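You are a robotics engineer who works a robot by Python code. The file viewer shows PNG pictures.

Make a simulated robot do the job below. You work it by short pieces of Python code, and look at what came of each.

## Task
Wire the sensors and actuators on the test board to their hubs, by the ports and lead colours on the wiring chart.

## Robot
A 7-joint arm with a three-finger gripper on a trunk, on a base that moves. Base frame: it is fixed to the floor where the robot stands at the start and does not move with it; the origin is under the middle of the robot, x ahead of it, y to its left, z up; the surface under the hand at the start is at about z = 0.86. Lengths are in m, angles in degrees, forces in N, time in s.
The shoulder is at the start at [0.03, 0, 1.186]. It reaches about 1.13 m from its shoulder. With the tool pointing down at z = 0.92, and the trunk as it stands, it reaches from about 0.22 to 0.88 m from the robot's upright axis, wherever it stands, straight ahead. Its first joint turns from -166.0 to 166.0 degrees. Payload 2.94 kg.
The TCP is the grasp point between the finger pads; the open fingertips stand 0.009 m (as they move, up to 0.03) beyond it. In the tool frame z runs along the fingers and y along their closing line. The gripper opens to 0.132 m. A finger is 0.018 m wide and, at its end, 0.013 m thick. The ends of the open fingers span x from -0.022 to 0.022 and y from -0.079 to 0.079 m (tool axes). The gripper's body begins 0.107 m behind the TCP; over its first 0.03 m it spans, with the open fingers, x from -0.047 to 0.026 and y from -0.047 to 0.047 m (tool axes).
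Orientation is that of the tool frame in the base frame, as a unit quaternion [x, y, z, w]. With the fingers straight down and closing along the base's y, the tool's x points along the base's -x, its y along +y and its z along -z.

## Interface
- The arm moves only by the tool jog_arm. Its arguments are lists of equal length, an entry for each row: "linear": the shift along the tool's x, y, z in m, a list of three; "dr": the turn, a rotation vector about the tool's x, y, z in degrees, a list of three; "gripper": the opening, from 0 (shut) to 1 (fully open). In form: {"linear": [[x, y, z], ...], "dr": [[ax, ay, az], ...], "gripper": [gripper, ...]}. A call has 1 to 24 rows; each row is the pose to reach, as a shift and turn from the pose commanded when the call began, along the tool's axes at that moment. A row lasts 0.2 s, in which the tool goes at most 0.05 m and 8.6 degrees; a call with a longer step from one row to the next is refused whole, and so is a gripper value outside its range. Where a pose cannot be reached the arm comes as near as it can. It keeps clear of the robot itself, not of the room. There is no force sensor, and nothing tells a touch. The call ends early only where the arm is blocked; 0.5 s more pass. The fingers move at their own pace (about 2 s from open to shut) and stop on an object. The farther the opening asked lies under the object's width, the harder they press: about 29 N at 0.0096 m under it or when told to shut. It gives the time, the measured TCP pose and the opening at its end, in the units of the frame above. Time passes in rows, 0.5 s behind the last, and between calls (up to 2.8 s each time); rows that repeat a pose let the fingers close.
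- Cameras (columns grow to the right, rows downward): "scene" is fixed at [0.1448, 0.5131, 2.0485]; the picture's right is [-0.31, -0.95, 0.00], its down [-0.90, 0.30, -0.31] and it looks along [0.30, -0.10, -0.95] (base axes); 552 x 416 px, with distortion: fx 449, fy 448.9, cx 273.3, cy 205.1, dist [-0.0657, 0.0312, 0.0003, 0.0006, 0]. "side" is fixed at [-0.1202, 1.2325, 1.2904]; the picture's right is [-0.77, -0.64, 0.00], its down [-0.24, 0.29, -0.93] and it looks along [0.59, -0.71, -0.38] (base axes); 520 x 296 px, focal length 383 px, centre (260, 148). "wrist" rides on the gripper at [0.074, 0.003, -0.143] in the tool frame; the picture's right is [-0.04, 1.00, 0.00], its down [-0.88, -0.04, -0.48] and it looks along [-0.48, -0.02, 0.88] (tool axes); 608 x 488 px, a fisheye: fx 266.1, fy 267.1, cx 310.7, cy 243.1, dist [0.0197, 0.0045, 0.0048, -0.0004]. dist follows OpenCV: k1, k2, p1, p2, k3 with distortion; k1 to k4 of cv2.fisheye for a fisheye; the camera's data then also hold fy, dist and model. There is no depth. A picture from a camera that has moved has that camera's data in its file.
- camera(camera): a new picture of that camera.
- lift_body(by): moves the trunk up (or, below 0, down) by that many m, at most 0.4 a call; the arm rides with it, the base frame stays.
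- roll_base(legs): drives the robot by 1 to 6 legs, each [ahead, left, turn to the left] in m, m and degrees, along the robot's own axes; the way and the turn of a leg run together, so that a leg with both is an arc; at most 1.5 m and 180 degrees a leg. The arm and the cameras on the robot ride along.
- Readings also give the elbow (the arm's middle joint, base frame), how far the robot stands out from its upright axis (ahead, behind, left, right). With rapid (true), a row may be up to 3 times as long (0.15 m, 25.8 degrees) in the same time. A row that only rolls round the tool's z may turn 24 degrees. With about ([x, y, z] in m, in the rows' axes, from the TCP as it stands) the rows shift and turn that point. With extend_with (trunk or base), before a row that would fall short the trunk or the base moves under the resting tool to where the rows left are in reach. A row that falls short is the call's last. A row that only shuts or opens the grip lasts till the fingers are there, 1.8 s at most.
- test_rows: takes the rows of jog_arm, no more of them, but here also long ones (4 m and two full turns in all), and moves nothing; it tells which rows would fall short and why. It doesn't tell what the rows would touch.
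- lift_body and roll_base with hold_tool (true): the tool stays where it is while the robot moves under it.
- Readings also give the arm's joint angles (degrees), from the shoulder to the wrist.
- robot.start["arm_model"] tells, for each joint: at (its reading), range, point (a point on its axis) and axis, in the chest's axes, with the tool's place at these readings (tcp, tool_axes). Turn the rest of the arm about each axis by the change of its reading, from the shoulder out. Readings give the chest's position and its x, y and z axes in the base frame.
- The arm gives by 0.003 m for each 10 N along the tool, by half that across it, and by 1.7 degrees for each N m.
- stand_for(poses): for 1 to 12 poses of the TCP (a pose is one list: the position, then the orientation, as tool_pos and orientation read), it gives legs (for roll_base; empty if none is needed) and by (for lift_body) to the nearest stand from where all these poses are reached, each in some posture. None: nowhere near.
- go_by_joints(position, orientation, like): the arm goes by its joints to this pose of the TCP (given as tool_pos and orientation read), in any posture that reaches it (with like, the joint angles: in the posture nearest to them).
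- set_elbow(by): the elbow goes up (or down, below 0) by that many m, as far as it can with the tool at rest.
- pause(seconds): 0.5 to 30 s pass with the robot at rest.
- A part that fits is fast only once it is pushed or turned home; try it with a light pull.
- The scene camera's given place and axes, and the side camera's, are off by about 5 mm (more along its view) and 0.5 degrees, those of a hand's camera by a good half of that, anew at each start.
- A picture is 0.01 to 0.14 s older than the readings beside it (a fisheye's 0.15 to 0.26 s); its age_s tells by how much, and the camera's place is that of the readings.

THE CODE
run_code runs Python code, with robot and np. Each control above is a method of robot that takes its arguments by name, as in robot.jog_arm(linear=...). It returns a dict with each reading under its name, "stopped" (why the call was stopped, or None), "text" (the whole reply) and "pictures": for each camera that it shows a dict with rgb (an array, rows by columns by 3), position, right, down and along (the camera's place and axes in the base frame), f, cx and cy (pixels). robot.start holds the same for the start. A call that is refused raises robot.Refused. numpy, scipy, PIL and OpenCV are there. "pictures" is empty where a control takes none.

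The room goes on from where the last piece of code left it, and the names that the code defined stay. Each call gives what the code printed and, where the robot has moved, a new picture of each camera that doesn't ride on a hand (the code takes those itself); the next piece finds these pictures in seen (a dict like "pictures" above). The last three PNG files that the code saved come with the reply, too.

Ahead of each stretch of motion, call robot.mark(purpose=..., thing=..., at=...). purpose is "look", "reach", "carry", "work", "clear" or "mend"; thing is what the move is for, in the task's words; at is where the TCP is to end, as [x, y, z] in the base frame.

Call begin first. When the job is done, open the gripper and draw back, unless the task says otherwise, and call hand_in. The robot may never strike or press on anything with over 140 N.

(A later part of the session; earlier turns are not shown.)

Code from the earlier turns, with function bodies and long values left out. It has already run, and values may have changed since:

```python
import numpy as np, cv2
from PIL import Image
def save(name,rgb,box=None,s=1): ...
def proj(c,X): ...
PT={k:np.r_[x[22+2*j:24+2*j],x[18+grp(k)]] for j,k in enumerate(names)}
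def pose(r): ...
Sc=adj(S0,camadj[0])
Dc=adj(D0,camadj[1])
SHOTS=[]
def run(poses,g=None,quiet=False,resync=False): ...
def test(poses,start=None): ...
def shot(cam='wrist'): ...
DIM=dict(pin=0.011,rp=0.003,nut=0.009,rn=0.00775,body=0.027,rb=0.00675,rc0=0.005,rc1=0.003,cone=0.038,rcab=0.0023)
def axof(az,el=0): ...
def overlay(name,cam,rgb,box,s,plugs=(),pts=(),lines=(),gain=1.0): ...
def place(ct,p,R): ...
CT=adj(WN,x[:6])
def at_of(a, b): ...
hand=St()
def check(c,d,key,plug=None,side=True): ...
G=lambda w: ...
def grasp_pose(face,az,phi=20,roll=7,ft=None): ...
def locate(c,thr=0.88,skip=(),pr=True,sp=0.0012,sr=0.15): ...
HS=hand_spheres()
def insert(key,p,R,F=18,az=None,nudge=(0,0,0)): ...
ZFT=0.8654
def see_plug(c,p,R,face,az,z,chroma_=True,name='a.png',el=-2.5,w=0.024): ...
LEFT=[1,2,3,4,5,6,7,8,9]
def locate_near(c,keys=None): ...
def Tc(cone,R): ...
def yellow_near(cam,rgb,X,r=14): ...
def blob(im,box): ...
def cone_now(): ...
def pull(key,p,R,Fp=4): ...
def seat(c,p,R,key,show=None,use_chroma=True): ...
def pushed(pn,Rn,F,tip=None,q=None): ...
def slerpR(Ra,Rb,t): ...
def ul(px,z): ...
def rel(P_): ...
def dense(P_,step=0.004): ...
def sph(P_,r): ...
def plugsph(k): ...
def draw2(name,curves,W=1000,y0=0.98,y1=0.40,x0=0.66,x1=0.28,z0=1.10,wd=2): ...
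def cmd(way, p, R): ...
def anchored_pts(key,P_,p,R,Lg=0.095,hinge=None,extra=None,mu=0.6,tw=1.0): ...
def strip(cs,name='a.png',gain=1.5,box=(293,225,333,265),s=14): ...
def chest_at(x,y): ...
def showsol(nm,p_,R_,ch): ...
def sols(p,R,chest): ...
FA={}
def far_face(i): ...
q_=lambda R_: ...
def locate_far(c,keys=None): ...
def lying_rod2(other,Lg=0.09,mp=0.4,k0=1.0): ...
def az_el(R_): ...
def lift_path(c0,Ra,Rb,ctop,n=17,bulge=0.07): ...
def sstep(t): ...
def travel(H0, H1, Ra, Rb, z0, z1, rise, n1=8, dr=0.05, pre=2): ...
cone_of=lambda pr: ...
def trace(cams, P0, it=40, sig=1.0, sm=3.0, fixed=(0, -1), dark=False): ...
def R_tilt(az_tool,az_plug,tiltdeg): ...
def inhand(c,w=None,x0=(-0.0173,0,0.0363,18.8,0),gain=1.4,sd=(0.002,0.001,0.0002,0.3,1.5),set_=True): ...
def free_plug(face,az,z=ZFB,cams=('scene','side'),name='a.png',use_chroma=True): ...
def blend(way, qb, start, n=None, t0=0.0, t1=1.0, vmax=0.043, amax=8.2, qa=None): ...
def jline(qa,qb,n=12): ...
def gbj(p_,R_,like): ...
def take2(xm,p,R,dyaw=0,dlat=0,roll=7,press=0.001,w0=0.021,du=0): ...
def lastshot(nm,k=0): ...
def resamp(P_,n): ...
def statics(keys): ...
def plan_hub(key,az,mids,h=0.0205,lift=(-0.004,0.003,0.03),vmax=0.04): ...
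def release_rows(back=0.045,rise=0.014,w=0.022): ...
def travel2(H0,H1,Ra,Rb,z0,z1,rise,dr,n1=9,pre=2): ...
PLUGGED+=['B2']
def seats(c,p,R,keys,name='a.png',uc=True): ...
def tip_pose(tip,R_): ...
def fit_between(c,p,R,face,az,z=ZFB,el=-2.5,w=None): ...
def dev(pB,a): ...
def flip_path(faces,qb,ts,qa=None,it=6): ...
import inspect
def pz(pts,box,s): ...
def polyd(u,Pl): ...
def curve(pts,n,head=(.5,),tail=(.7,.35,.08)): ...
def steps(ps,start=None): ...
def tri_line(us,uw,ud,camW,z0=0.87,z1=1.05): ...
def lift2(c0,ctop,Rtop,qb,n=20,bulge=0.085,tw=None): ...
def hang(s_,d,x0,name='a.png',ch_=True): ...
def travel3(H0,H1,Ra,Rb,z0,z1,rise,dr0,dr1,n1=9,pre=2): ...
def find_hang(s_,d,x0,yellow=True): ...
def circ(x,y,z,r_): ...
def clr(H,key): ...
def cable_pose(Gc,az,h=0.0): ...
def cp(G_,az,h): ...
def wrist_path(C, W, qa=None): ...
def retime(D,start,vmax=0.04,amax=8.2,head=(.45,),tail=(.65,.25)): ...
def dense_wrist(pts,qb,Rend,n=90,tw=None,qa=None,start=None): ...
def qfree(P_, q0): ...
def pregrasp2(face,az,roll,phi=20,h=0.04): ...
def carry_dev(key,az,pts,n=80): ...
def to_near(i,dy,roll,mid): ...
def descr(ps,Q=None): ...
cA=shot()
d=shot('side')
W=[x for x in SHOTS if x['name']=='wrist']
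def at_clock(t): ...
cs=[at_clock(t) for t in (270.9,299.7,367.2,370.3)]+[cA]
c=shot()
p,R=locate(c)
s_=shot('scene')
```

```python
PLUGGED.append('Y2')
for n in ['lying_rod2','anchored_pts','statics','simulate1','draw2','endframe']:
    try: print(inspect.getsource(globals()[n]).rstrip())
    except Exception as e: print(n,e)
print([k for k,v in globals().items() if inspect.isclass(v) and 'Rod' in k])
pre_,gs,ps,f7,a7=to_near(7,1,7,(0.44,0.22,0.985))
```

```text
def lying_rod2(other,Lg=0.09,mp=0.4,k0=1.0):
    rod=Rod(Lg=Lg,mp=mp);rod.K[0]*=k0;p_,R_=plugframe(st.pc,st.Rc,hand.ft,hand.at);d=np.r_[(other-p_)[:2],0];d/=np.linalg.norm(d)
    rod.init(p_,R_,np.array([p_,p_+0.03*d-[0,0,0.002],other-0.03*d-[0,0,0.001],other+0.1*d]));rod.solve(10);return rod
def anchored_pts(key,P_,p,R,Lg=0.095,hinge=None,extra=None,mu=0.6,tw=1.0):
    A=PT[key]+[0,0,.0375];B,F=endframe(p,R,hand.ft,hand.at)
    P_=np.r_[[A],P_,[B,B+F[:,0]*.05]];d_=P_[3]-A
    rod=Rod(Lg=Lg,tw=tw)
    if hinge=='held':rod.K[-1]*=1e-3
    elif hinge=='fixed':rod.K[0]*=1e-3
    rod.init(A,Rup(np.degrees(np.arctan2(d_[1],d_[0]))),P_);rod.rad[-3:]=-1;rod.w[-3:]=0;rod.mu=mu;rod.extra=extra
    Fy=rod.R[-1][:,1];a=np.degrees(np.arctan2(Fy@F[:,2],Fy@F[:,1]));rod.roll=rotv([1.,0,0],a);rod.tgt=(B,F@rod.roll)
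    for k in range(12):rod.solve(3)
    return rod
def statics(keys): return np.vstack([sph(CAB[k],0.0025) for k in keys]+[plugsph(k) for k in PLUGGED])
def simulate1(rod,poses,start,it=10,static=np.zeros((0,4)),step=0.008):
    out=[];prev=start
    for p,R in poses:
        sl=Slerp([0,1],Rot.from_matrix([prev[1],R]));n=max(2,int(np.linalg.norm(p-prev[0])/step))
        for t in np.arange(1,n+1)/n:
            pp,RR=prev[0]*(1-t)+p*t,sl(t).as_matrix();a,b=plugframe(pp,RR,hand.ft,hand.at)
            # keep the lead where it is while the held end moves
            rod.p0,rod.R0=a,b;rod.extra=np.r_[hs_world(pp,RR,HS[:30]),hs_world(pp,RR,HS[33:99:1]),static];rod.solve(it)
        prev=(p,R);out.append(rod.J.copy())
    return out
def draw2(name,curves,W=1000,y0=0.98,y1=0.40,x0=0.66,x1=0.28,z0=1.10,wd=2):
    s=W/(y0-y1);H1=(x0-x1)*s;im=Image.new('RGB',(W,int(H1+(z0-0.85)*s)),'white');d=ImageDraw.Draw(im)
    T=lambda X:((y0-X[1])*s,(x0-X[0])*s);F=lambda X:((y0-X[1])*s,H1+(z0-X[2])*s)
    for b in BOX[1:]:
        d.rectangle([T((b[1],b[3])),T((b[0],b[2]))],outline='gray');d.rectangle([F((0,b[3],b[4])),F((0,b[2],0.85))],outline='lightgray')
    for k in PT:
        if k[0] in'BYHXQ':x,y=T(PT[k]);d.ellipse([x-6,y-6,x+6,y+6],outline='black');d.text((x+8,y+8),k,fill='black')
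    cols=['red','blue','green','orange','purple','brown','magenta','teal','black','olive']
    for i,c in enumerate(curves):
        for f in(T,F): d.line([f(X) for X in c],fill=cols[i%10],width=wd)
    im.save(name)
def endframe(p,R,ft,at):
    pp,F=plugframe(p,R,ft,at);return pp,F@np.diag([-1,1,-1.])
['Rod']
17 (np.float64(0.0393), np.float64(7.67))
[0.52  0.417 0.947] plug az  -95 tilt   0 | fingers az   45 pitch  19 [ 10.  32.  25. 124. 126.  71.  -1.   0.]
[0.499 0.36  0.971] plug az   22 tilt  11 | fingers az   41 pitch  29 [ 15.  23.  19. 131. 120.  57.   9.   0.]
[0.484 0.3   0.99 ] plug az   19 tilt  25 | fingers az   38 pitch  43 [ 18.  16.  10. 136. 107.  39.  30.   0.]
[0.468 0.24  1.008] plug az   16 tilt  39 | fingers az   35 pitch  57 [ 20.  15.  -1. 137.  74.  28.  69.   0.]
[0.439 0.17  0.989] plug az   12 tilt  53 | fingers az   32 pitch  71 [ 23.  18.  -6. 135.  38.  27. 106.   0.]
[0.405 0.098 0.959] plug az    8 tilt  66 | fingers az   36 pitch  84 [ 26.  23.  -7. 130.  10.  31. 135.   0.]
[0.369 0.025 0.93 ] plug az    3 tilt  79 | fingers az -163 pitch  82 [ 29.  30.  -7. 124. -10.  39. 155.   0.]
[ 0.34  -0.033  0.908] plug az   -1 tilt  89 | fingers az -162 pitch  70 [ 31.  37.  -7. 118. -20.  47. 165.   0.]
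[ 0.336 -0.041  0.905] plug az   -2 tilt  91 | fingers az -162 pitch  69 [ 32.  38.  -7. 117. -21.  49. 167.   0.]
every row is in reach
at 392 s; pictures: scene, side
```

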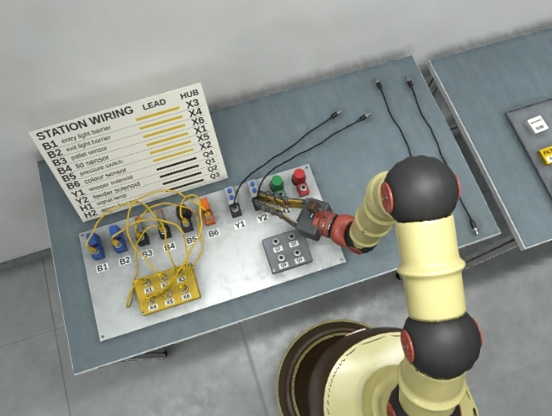

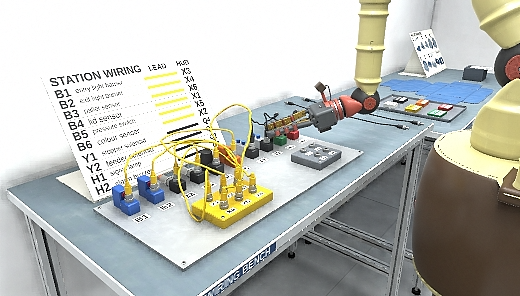

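```python
robot.mark(purpose='clear',thing='plug in Y2',at=ps[1][0].tolist())
r=run(pre_,g=gs)
robot.mark(purpose='reach',thing='black lead for H1',at=grasp_pose(f7,a7)[0].tolist())
r=run(ps,g=G(0.024))
c=shot();p,R=locate_near(c);xm=see_plug(c,p,R,f7,a7,ZFT,chroma_=False,w=0.023)
s_=shot('scene');save('c.png',s_['rgb'],(200,70,440,290),4.5)
print([(roll,dy,np.round(qfree(grasp_pose(xm[:3],xm[3]+dy,roll=roll),[30,35,0,115,-20,40,170])[6],1)) for roll,dy in [(7,0),(7,2),(6,1)]])
```

```text
t 393.1 p [0.5136 0.4088 0.9273] err mm [ 0.5 -1.3  1.9] deg [-0.31  0.14  0.05] w 0.0203 q [7.7, 33.6, 24.5, 121.9, 127.3, 71.1, -1.3] chest z 1.1604
t 397.6 p [ 0.3271 -0.0378  0.9358] err mm [ 0.6 -0.7  1.6] deg [-0.08 -0.18  0.23] w 0.0236 q [32.0, 34.9, -3.2, 115.6, -21.6, 48.3, 166.4] chest z 1.1602
  near: n 1 d mm [ 0.4 -0.7 -0.3] [-0.01 -0.01  0.  ] res [ 0.2 -0.2] true-cmd [ 2.7 -1.   1.2]
plug [ 0.2963 -0.0417  0.8654  0.1371 -2.5   ] rms 14.0 moved [-0.1 -0.3 -0. ]
[(7, 0, np.float64(168.7)), (7, 2, np.float64(167.9)), (6, 1, np.float64(166.5))]
at 398 s; pictures: scene, side, a.png, c.png
```

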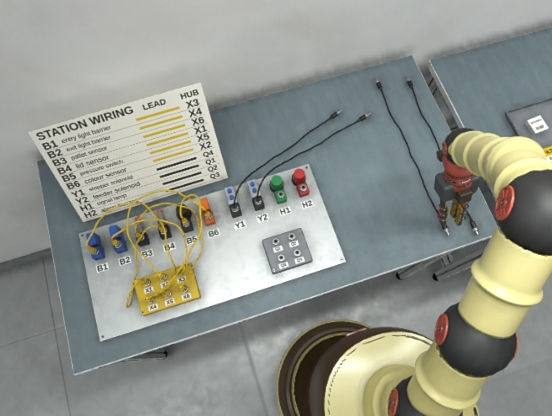

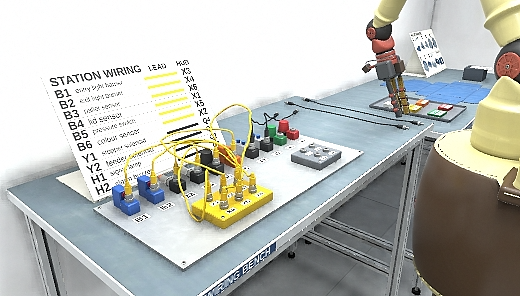

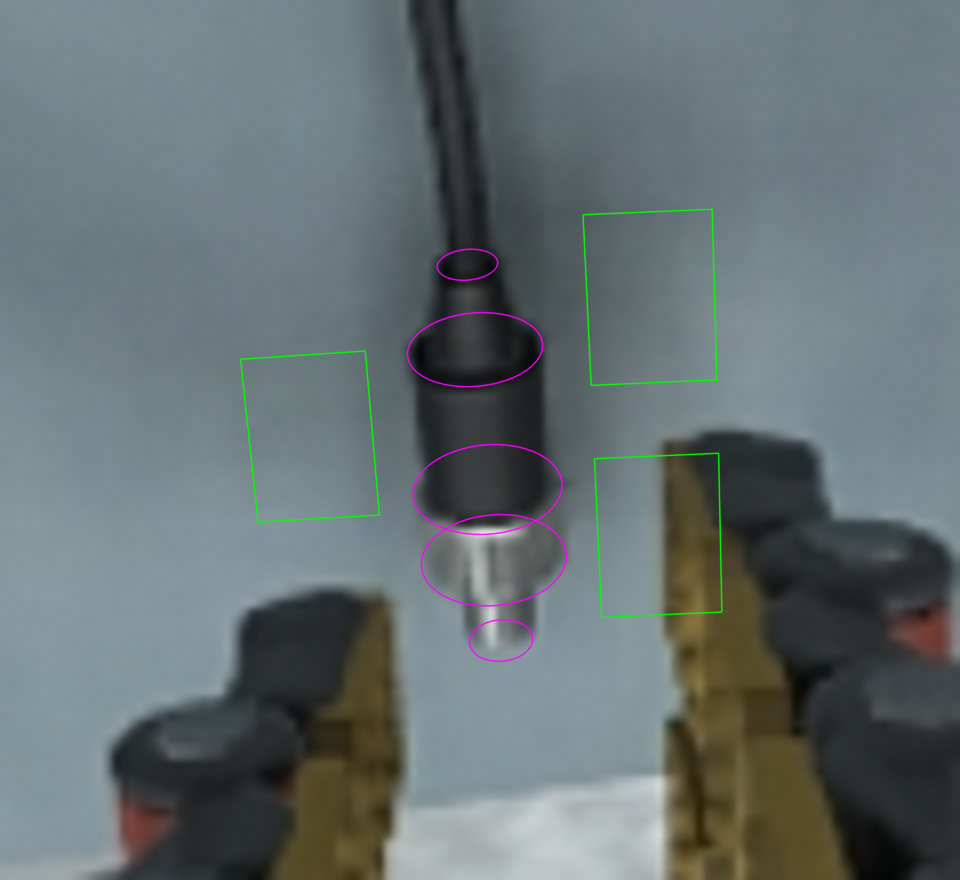

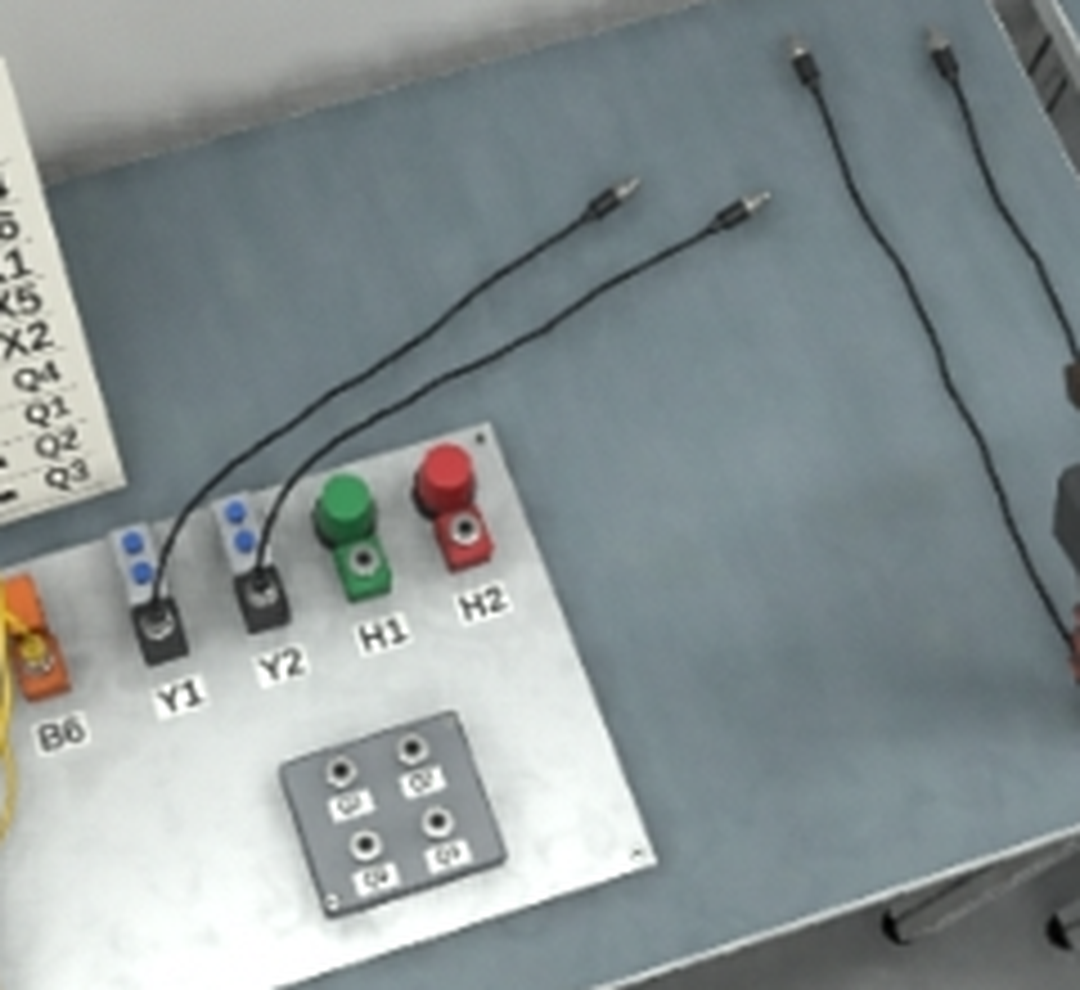

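```python
s1=shot('scene');s2=shot('side')
save('s.png',s1['rgb'],None,2);save('d.png',s2['rgb'],None,2);save('w.png',c['rgb'],None,2)
```

```text
at 398 s; pictures: s.png, d.png, w.png
```

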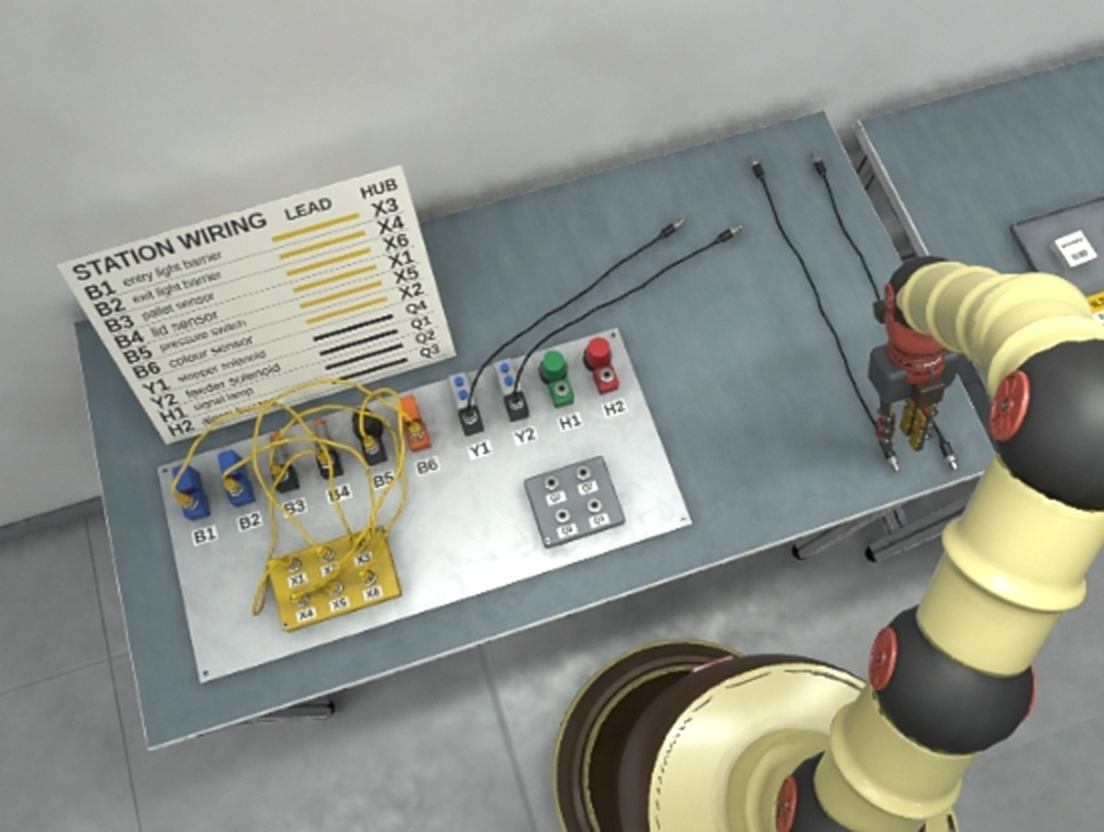

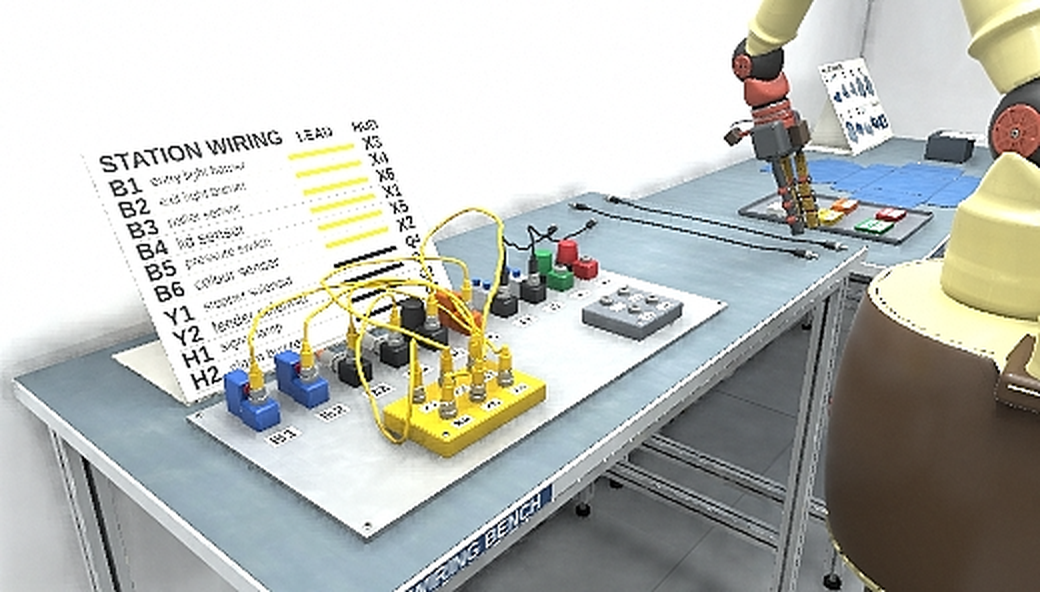

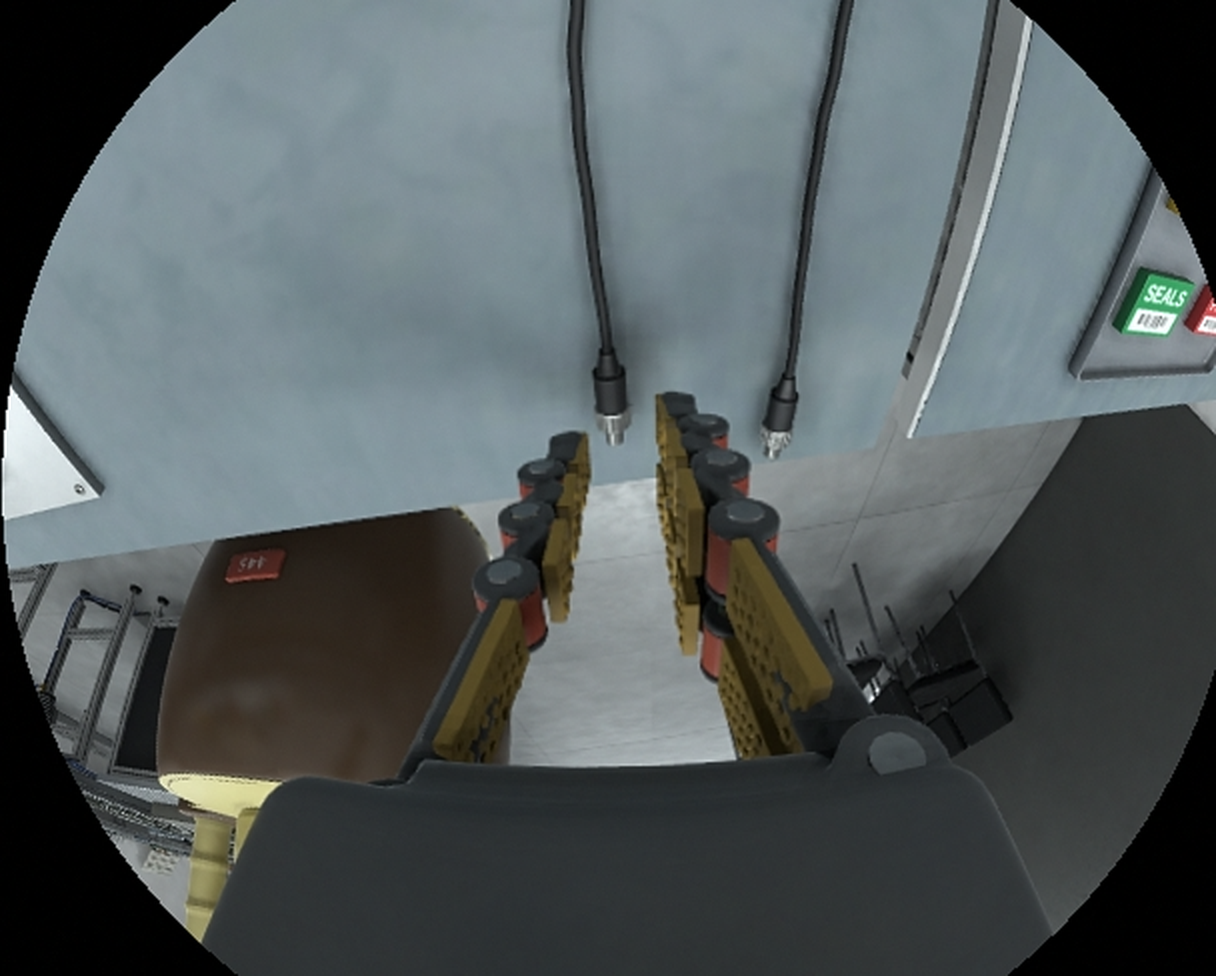

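```python
c=take2(xm,p,R,dyaw=1,roll=7,w0=0.022)
```

```text
t 399.4 p [ 0.3221 -0.0379  0.8933] err mm [-0.  -0.8  2. ] deg [ 0.11 -0.22 -0.1 ] w 0.0128 q [32.2, 37.8, -1.0, 115.1, -23.7, 43.9, 167.7] chest z 1.1602
tilt [ 0.1 -0.1]
in hand [-0.0162 -0.0001  0.0365 19.2272 -1.7263] 16.3
at 399 s; pictures: scene, side, a.png
```

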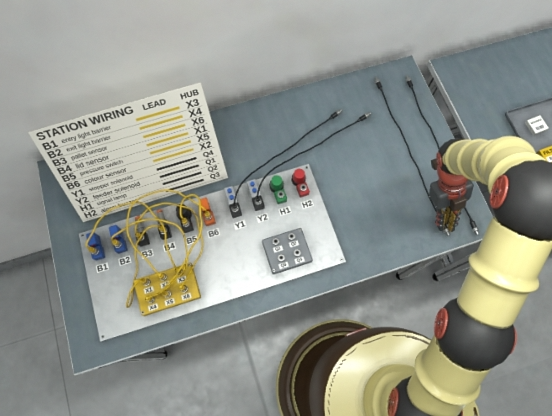

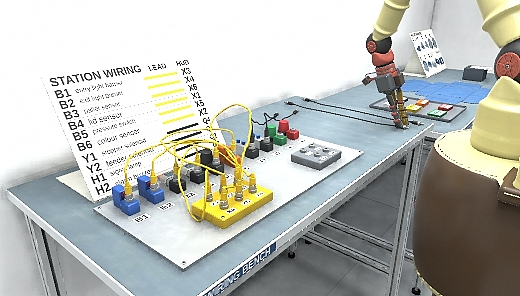

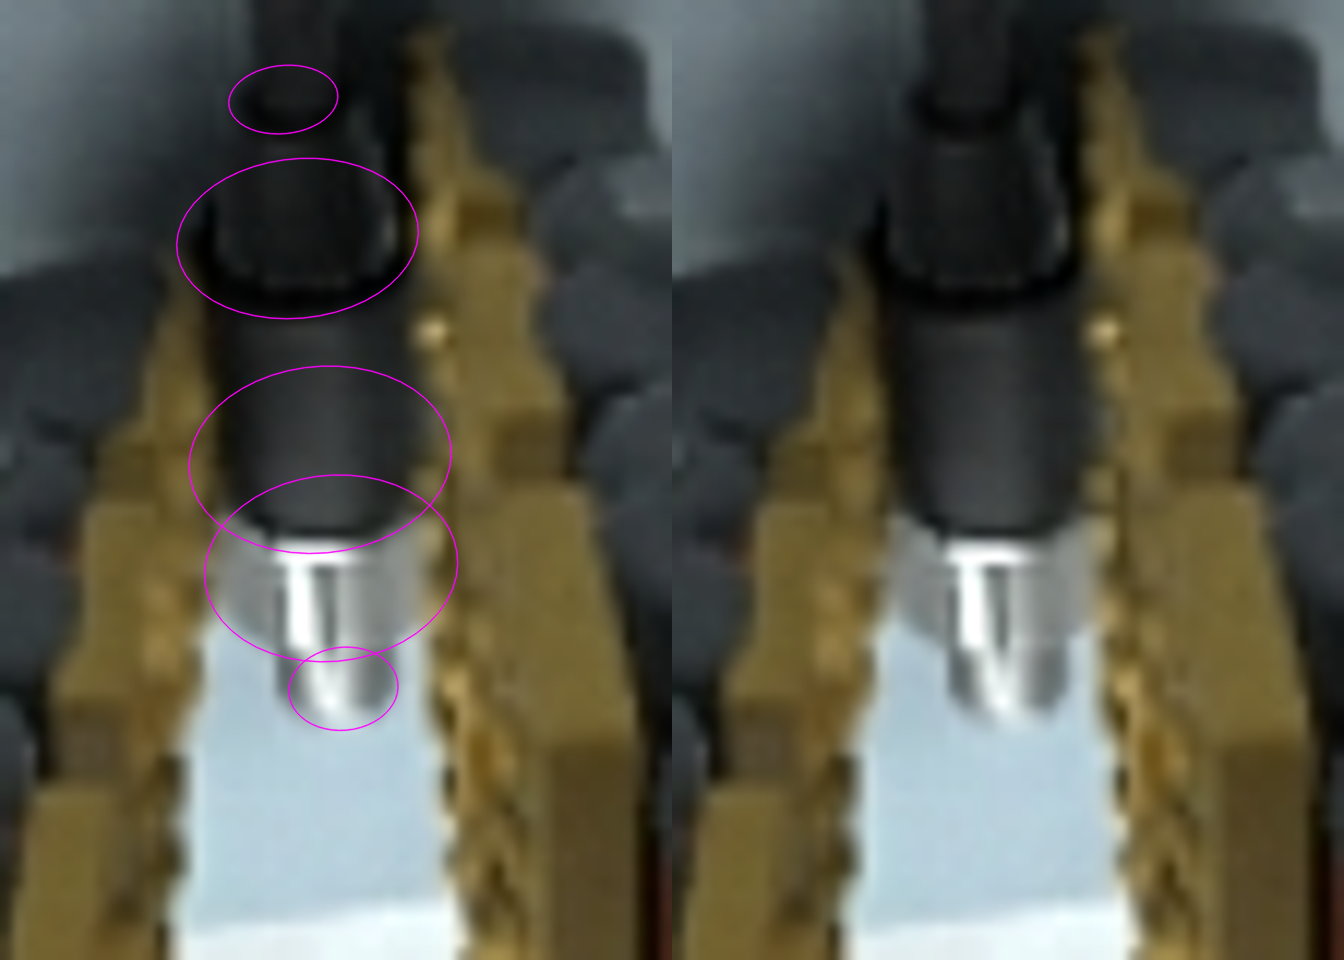

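```python
hand.ft=np.array([-0.0163,-0.0003,0.0365]);hand.at=at_of(19.1,-0.3)
LEFT.remove(7)
print(FA[7],FA[9],cone_now(),DIM)
def drag(cones,far,L=0.42,zf=0.865):
    far=np.array(far[:2],float);out=[]
    for c_ in cones:
        h=c_[2]-zf;r=np.sqrt(max(L*L-h*h,0));d=far-c_[:2];n=np.linalg.norm(d)
        if n>r: far=c_[:2]+d/n*r
        out.append(np.r_[far,np.hypot(np.linalg.norm(far-c_[:2]),h)])
    return np.array(out)
f7,a7=far_face(7);fc7=f7+DIM['cone']*axof(a7);print('far cone',fc7,np.linalg.norm(fc7-cone_now()))
pts=[(.315,-.03,.97),(.31,-.005,1.075),(.355,.12,1.115),(.46,.26,1.10),(.524,.345,1.035)]
ps,Rd=carry_dev('H1',45,pts)
print(len(ps),steps(ps));descr(ps[::2]);print(test(ps))
print(np.round(drag([cone_of(x) for x in ps],fc7)[::2],3))
```

```text
[  0.8073  -0.042  181.4651] [  0.7835  -0.1366 180.    ] [ 0.3317 -0.04    0.8621] {'pin': 0.013, 'rp': 0.0036, 'nut': 0.0097, 'rn': 0.008, 'body': 0.0275, 'rb': 0.0069, 'rc0': 0.0048, 'rc1': 0.003, 'cone': 0.0375, 'rcab': 0.0023}
far cone [ 0.7698 -0.043   0.8654] 0.4381408613387568
23 (np.float64(0.0354), np.float64(6.43))
[ 0.329 -0.038  0.878] plug az    2 tilt  89 | fingers az -161 pitch  71 [ 33.  36.  -1. 117. -22.  43. 165.   0.]
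[ 0.318 -0.032  0.949] plug az    6 tilt  79 | fingers az -163 pitch  82 [ 38.  25.  -4. 124. -10.  40. 145.   0.]
[ 0.31  -0.025  1.022] plug az   10 tilt  68 | fingers az   44 pitch  86 [ 45.  16.  -6. 128.   5.  43. 121.   0.]
[0.313 0.009 1.088] plug az   13 tilt  57 | fingers az   34 pitch  75 [ 49.   9.  -9. 131.  20.  49. 102.   0.]
[0.335 0.077 1.111] plug az   16 tilt  45 | fingers az   34 pitch  63 [ 48.   4.  -8. 136.  36.  50.  88.   0.]
[0.368 0.143 1.116] plug az   19 tilt  34 | fingers az   36 pitch  52 [ 44.   3.  -6. 140.  53.  50.  72.   0.]
[0.411 0.202 1.114] plug az   22 tilt  23 | fingers az   39 pitch  41 [ 39.   6.  -3. 142.  71.  51.  54.   0.]
[0.455 0.254 1.102] plug az   24 tilt  12 | fingers az   42 pitch  31 [ 33.  12.   1. 140.  89.  56.  35.   0.]
[0.495 0.303 1.077] plug az   26 tilt   2 | fingers az   44 pitch  21 [ 27.  21.   7. 136. 102.  65.  18.   0.]
[0.525 0.347 1.032] plug az  129 tilt   0 | fingers az   45 pitch  19 [ 19.  28.  10. 132. 112.  67.  10.   0.]
[0.532 0.363 0.977] plug az  136 tilt   0 | fingers az   45 pitch  19 [ 17.  35.  13. 128. 117.  69.   4.   0.]
[0.532 0.363 0.961] plug az  109 tilt   0 | fingers az   45 pitch  19 [ 17.  37.  13. 127. 117.  70.   2.   0.]
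every row is in reach
[[ 0.749 -0.043  0.42 ]
 [ 0.729 -0.042  0.42 ]
 [ 0.699 -0.041  0.42 ]
 [ 0.666 -0.038  0.42 ]
 [ 0.657 -0.036  0.42 ]
 [ 0.654 -0.034  0.42 ]
 [ 0.653 -0.033  0.42 ]
 [ 0.652 -0.031  0.42 ]
 [ 0.649 -0.025  0.42 ]
 [ 0.646 -0.019  0.42 ]
 [ 0.646 -0.019  0.415]
 [ 0.646 -0.019  0.411]]
at 399 s; pictures: scene, side
```

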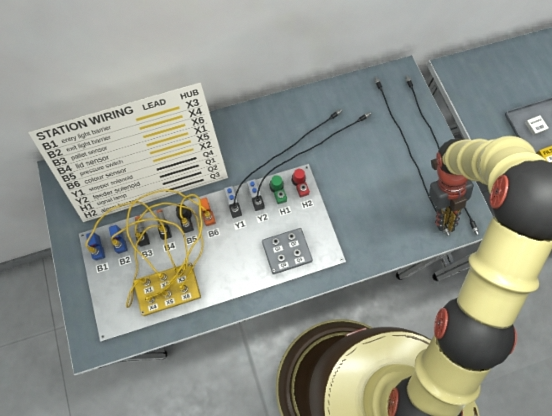

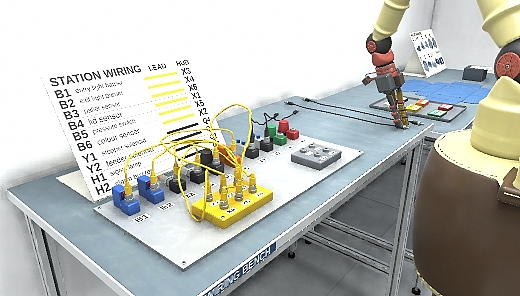

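```python
W=[(i,s) for i,s in enumerate(SHOTS) if s['name']=='wrist']
for i,s in W[-9:]: print(i,s['r']['clock'],np.round(pose(s['r'])[0],3),s['r']['width'])
print(HS.shape,np.round(HS[np.argsort(-HS[:,2])[:12]],4))
```

```text
282 367.2 [0.512 0.472 0.928] 0.0128
284 370.3 [0.512 0.472 0.928] 0.0128
285 377.5 [0.327 0.071 0.936] 0.0237
287 379.6 [0.324 0.07  0.894] 0.013
291 385.0 [0.512 0.406 0.954] 0.013
294 387.8 [0.514 0.409 0.928] 0.0125
296 392.1 [0.513 0.409 0.928] 0.0127
298 397.6 [ 0.327 -0.038  0.936] 0.0236
302 399.4 [ 0.322 -0.038  0.893] 0.0128
(111, 4) [[-0.003  -0.0133  0.0225  0.0068]
 [ 0.003  -0.0133  0.0225  0.0068]
 [-0.01    0.0133  0.0225  0.0068]
 [-0.016   0.0133  0.0225  0.0068]
 [ 0.01    0.0133  0.0225  0.0068]
 [ 0.016   0.0133  0.0225  0.0068]
 [-0.01    0.0133  0.015   0.0068]
 [-0.016   0.0133  0.015   0.0068]
 [ 0.01    0.0133  0.015   0.0068]
 [ 0.016   0.0133  0.015   0.0068]
 [-0.003  -0.0133  0.015   0.0068]
 [ 0.003  -0.0133  0.015   0.0068]]
at 399 s; pictures: none, as the robot has not moved
```

```python
cc=SHOTS[291];pp,RR=locate(cc,pr=False);cam=place(CT,pp,RR)
th=np.linspace(0,6.29,40)
def ringw(c_,r_): return np.array(c_)+r_*np.c_[np.cos(th),np.sin(th),0*th]
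L_=[]
for k in['H1','H2']:
    for z in(0.90,0.93): L_.append(ringw([0.567,PT[k][1],z],0.015))
u=proj(cam,PT['H1'])[0].astype(int);print(u)
box=(u[0]-90,u[1]-80,u[0]+90,u[1]+50)
a=overlay(None,cam,cc['rgb'],box,6,lines=L_,pts=[PT['H1'],PT['H2']])
Image.fromarray(a).save('a.png')
u=proj(Sc,PT['H1'])[0].astype(int);box=(u[0]-20,u[1]-28,u[0]+40,u[1]+14)
overlay('b.png',Sc,s1['rgb'],box,16,lines=L_,pts=[PT['H1'],PT['H2']])
u=proj(Dc,PT['H1'])[0].astype(int);box=(u[0]-25,u[1]-22,u[0]+28,u[1]+14)
overlay('c.png',Dc,s2['rgb'],box,18,lines=L_,pts=[PT['H1'],PT['H2']]);
```

```text
[373 308]
at 399 s; pictures: a.png, b.png, c.png
```

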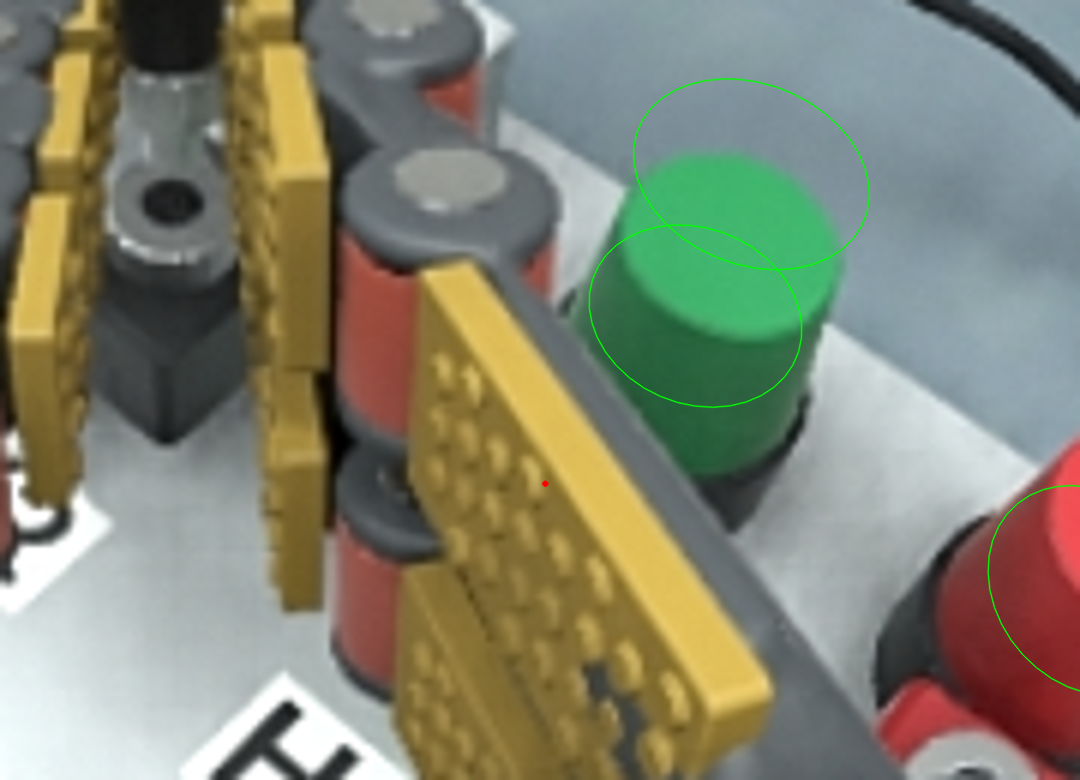

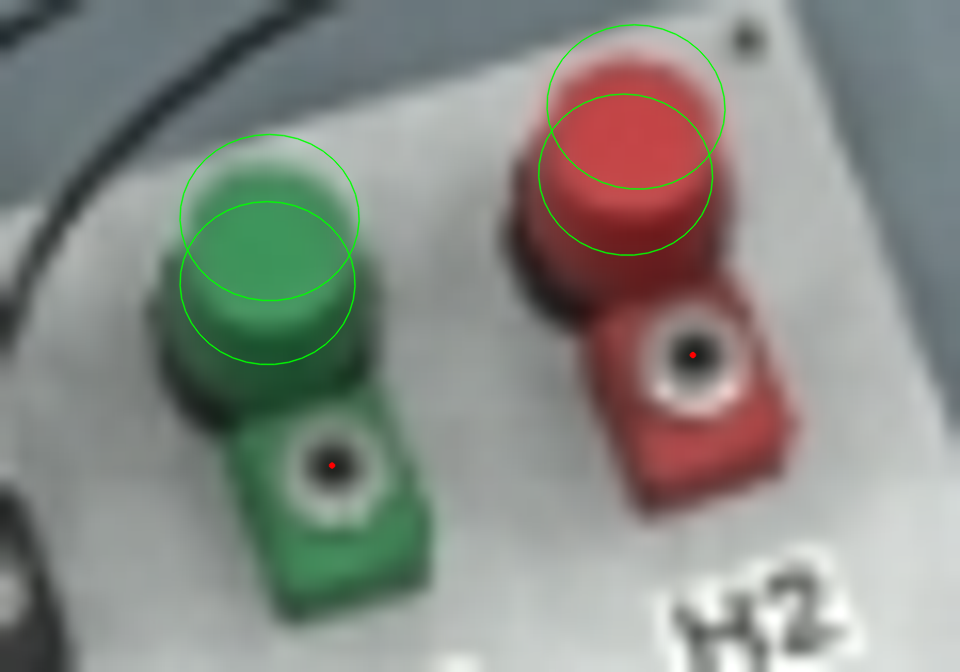

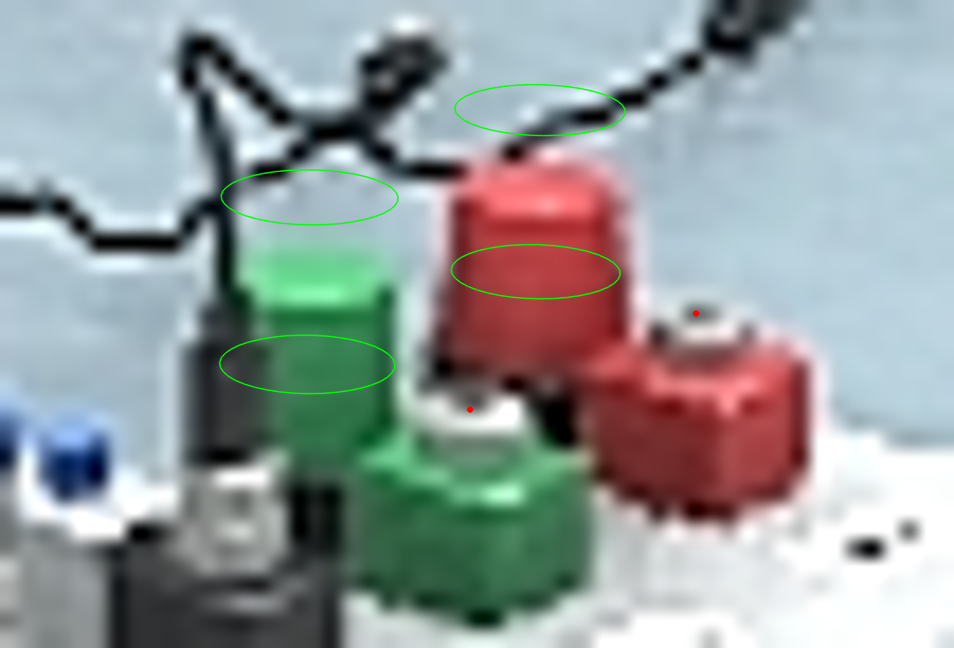

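```python
robot.mark(purpose='carry',thing='black lead to H1 signal lamp',at=ps[-1][0].tolist())
r=run(ps);c=shot();d=shot('side')
x=inhand(c,x0=(-0.0163,-0.0003,0.0365,19.1,-0.3),gain=1.8,set_=False)
Image.open('a.png').save('c.png')
p,R=check(c,d,'H1')
```

```text
t 404.9 p [0.5121 0.3415 0.9536] err mm [ 0.5 -1.1  2.3] deg [-0.16  0.07 -0.34] w 0.0128 q [17.4, 30.7, 22.8, 122.2, 116.4, 69.0, 4.1] chest z 1.1608
in hand [-0.0162 -0.0008  0.0366 18.9991  0.8271] 15.7
  locate ['H1', 'Q1', 'Q2', 'Q3'] d mm [-0.1  0.8 -0.4] deg [-0.05 -0.2  -0.1 ] max res px 0.42 | true-cmd [-0.2 -1.7  1.9] [-0.22 -0.12 -0.33]
tip-socket mm [ 0.  -1.9 12.9] axis [-0.1  0.2]
at 405 s; pictures: scene, side, c.png, a.png, b.png
```

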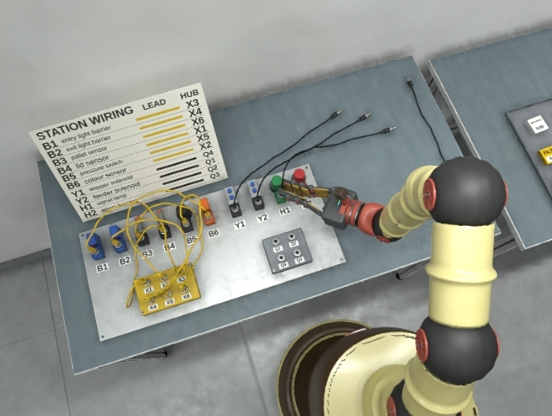

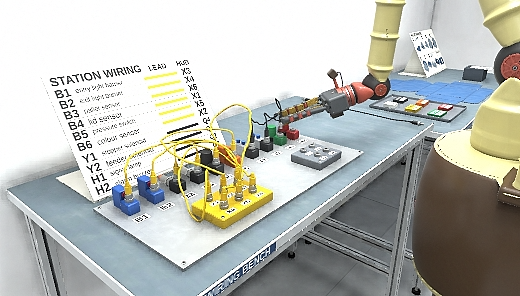

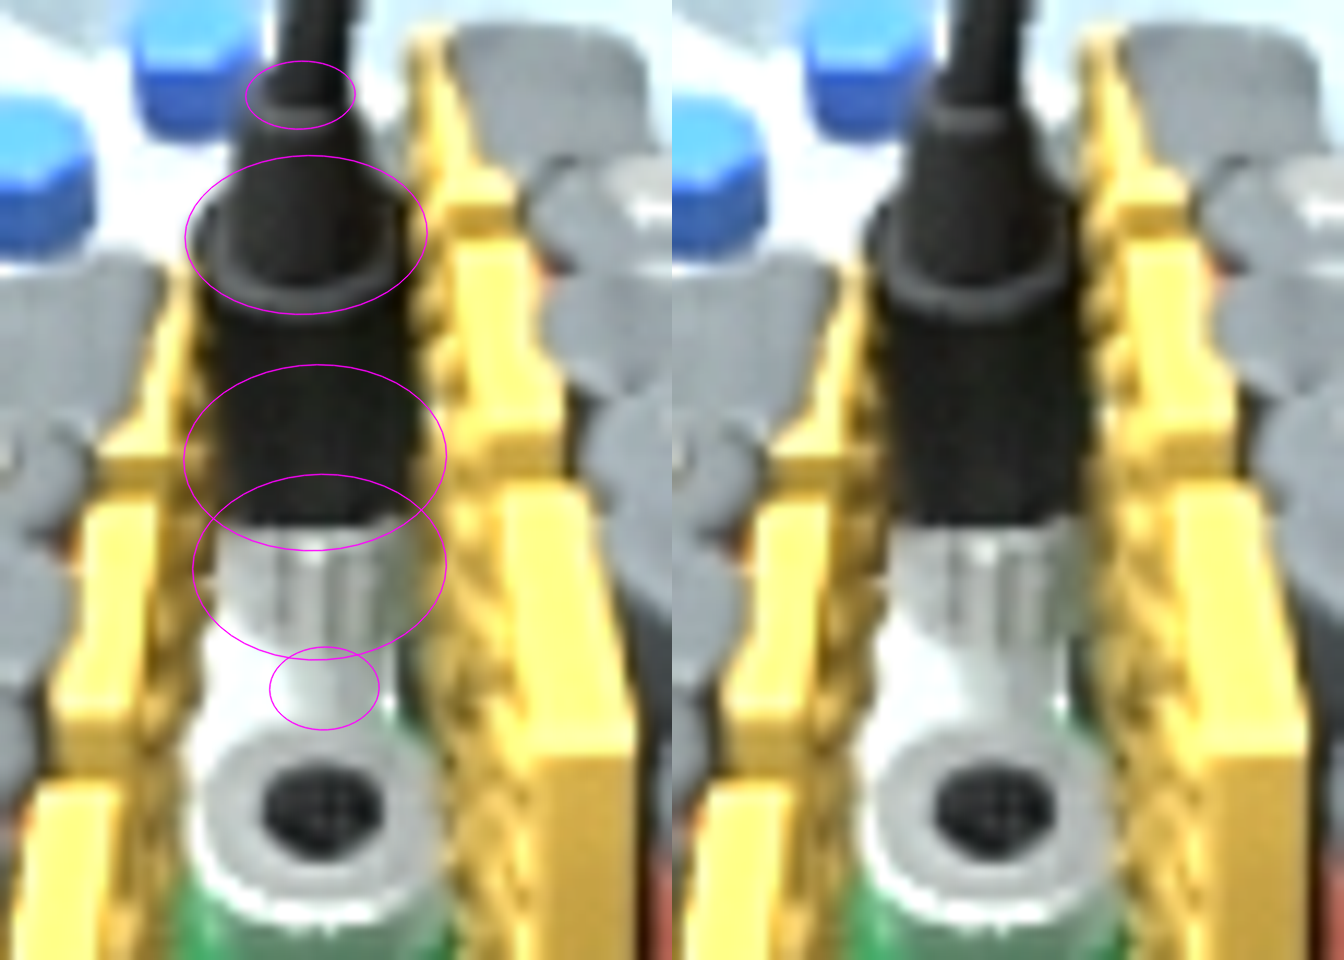

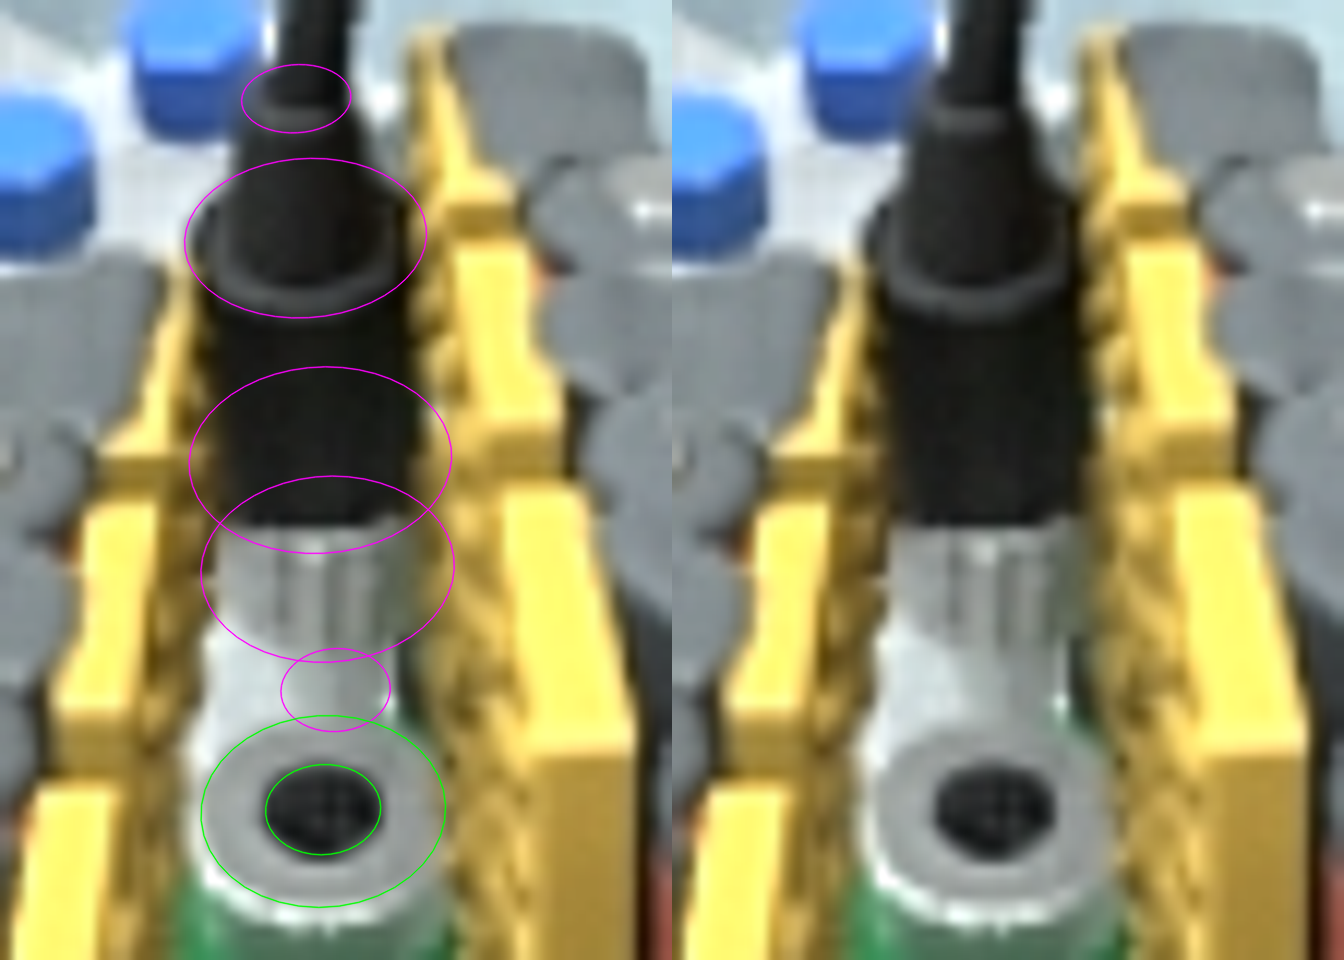

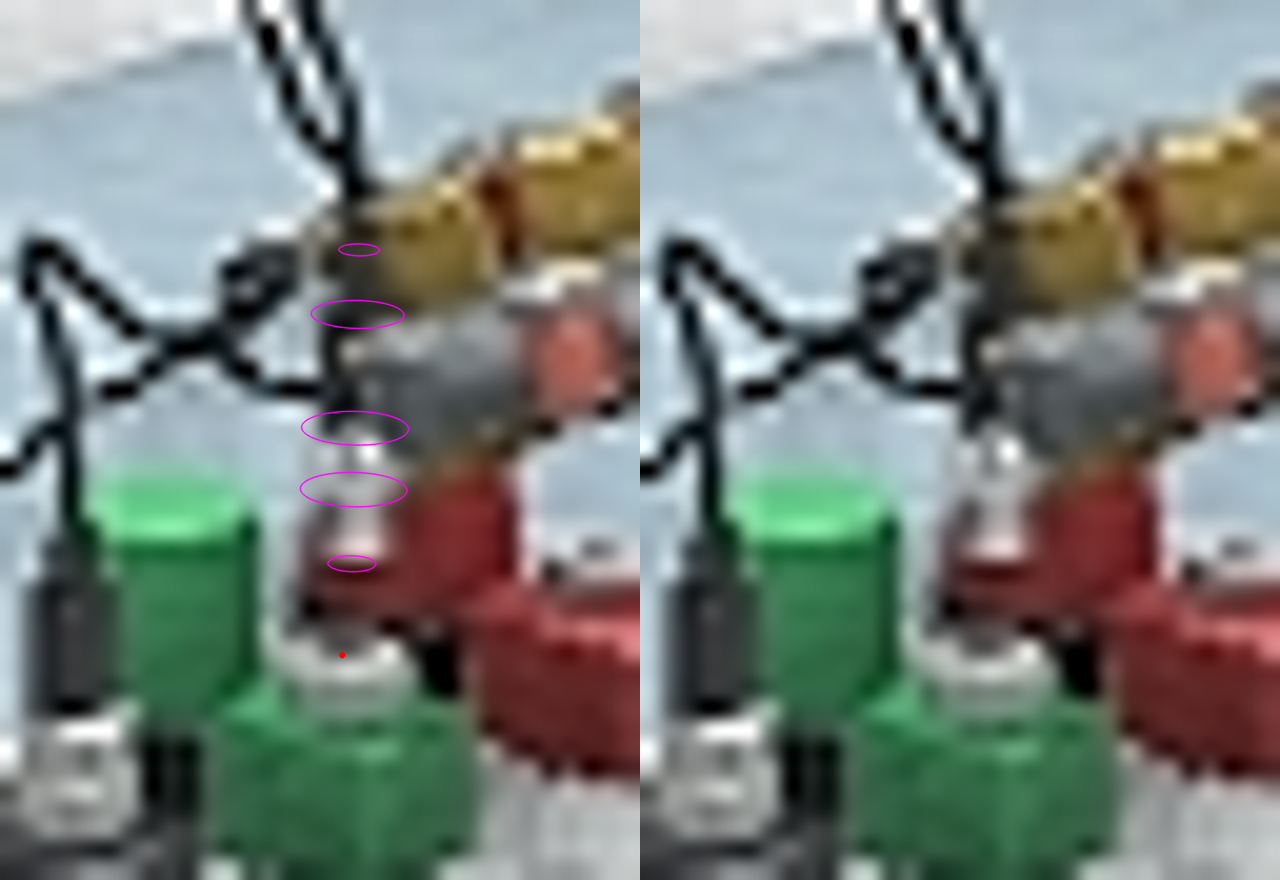

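```python
r=insert('H1',p,R,F=13,az=45);cA=shot();d=shot('side');p,R=check(cA,d,'H1')
```

```text
t 407.5 p [0.5119 0.3416 0.9272] err mm [ 1.3 -2.6  8.9] deg [ 0.89 -1.51  0.3 ] w 0.0128 q [17.6, 34.6, 24.3, 119.1, 116.1, 70.7, 2.1] chest z 1.1604
tilt change [-2.3  0.2]
  locate ['Q1', 'Q2', 'Q3', 'Q4'] d mm [-0.2  0.9 -2. ] deg [ 0.12  0.02 -0.14] max res px 0.78 | true-cmd [ 0.4 -1.4  6.9] [ 0.91 -1.48  0.23]
tip-socket mm [ -0.6   0.7 -14.7] axis [-0.3 -0.6]
at 408 s; pictures: scene, side, a.png, b.png
```

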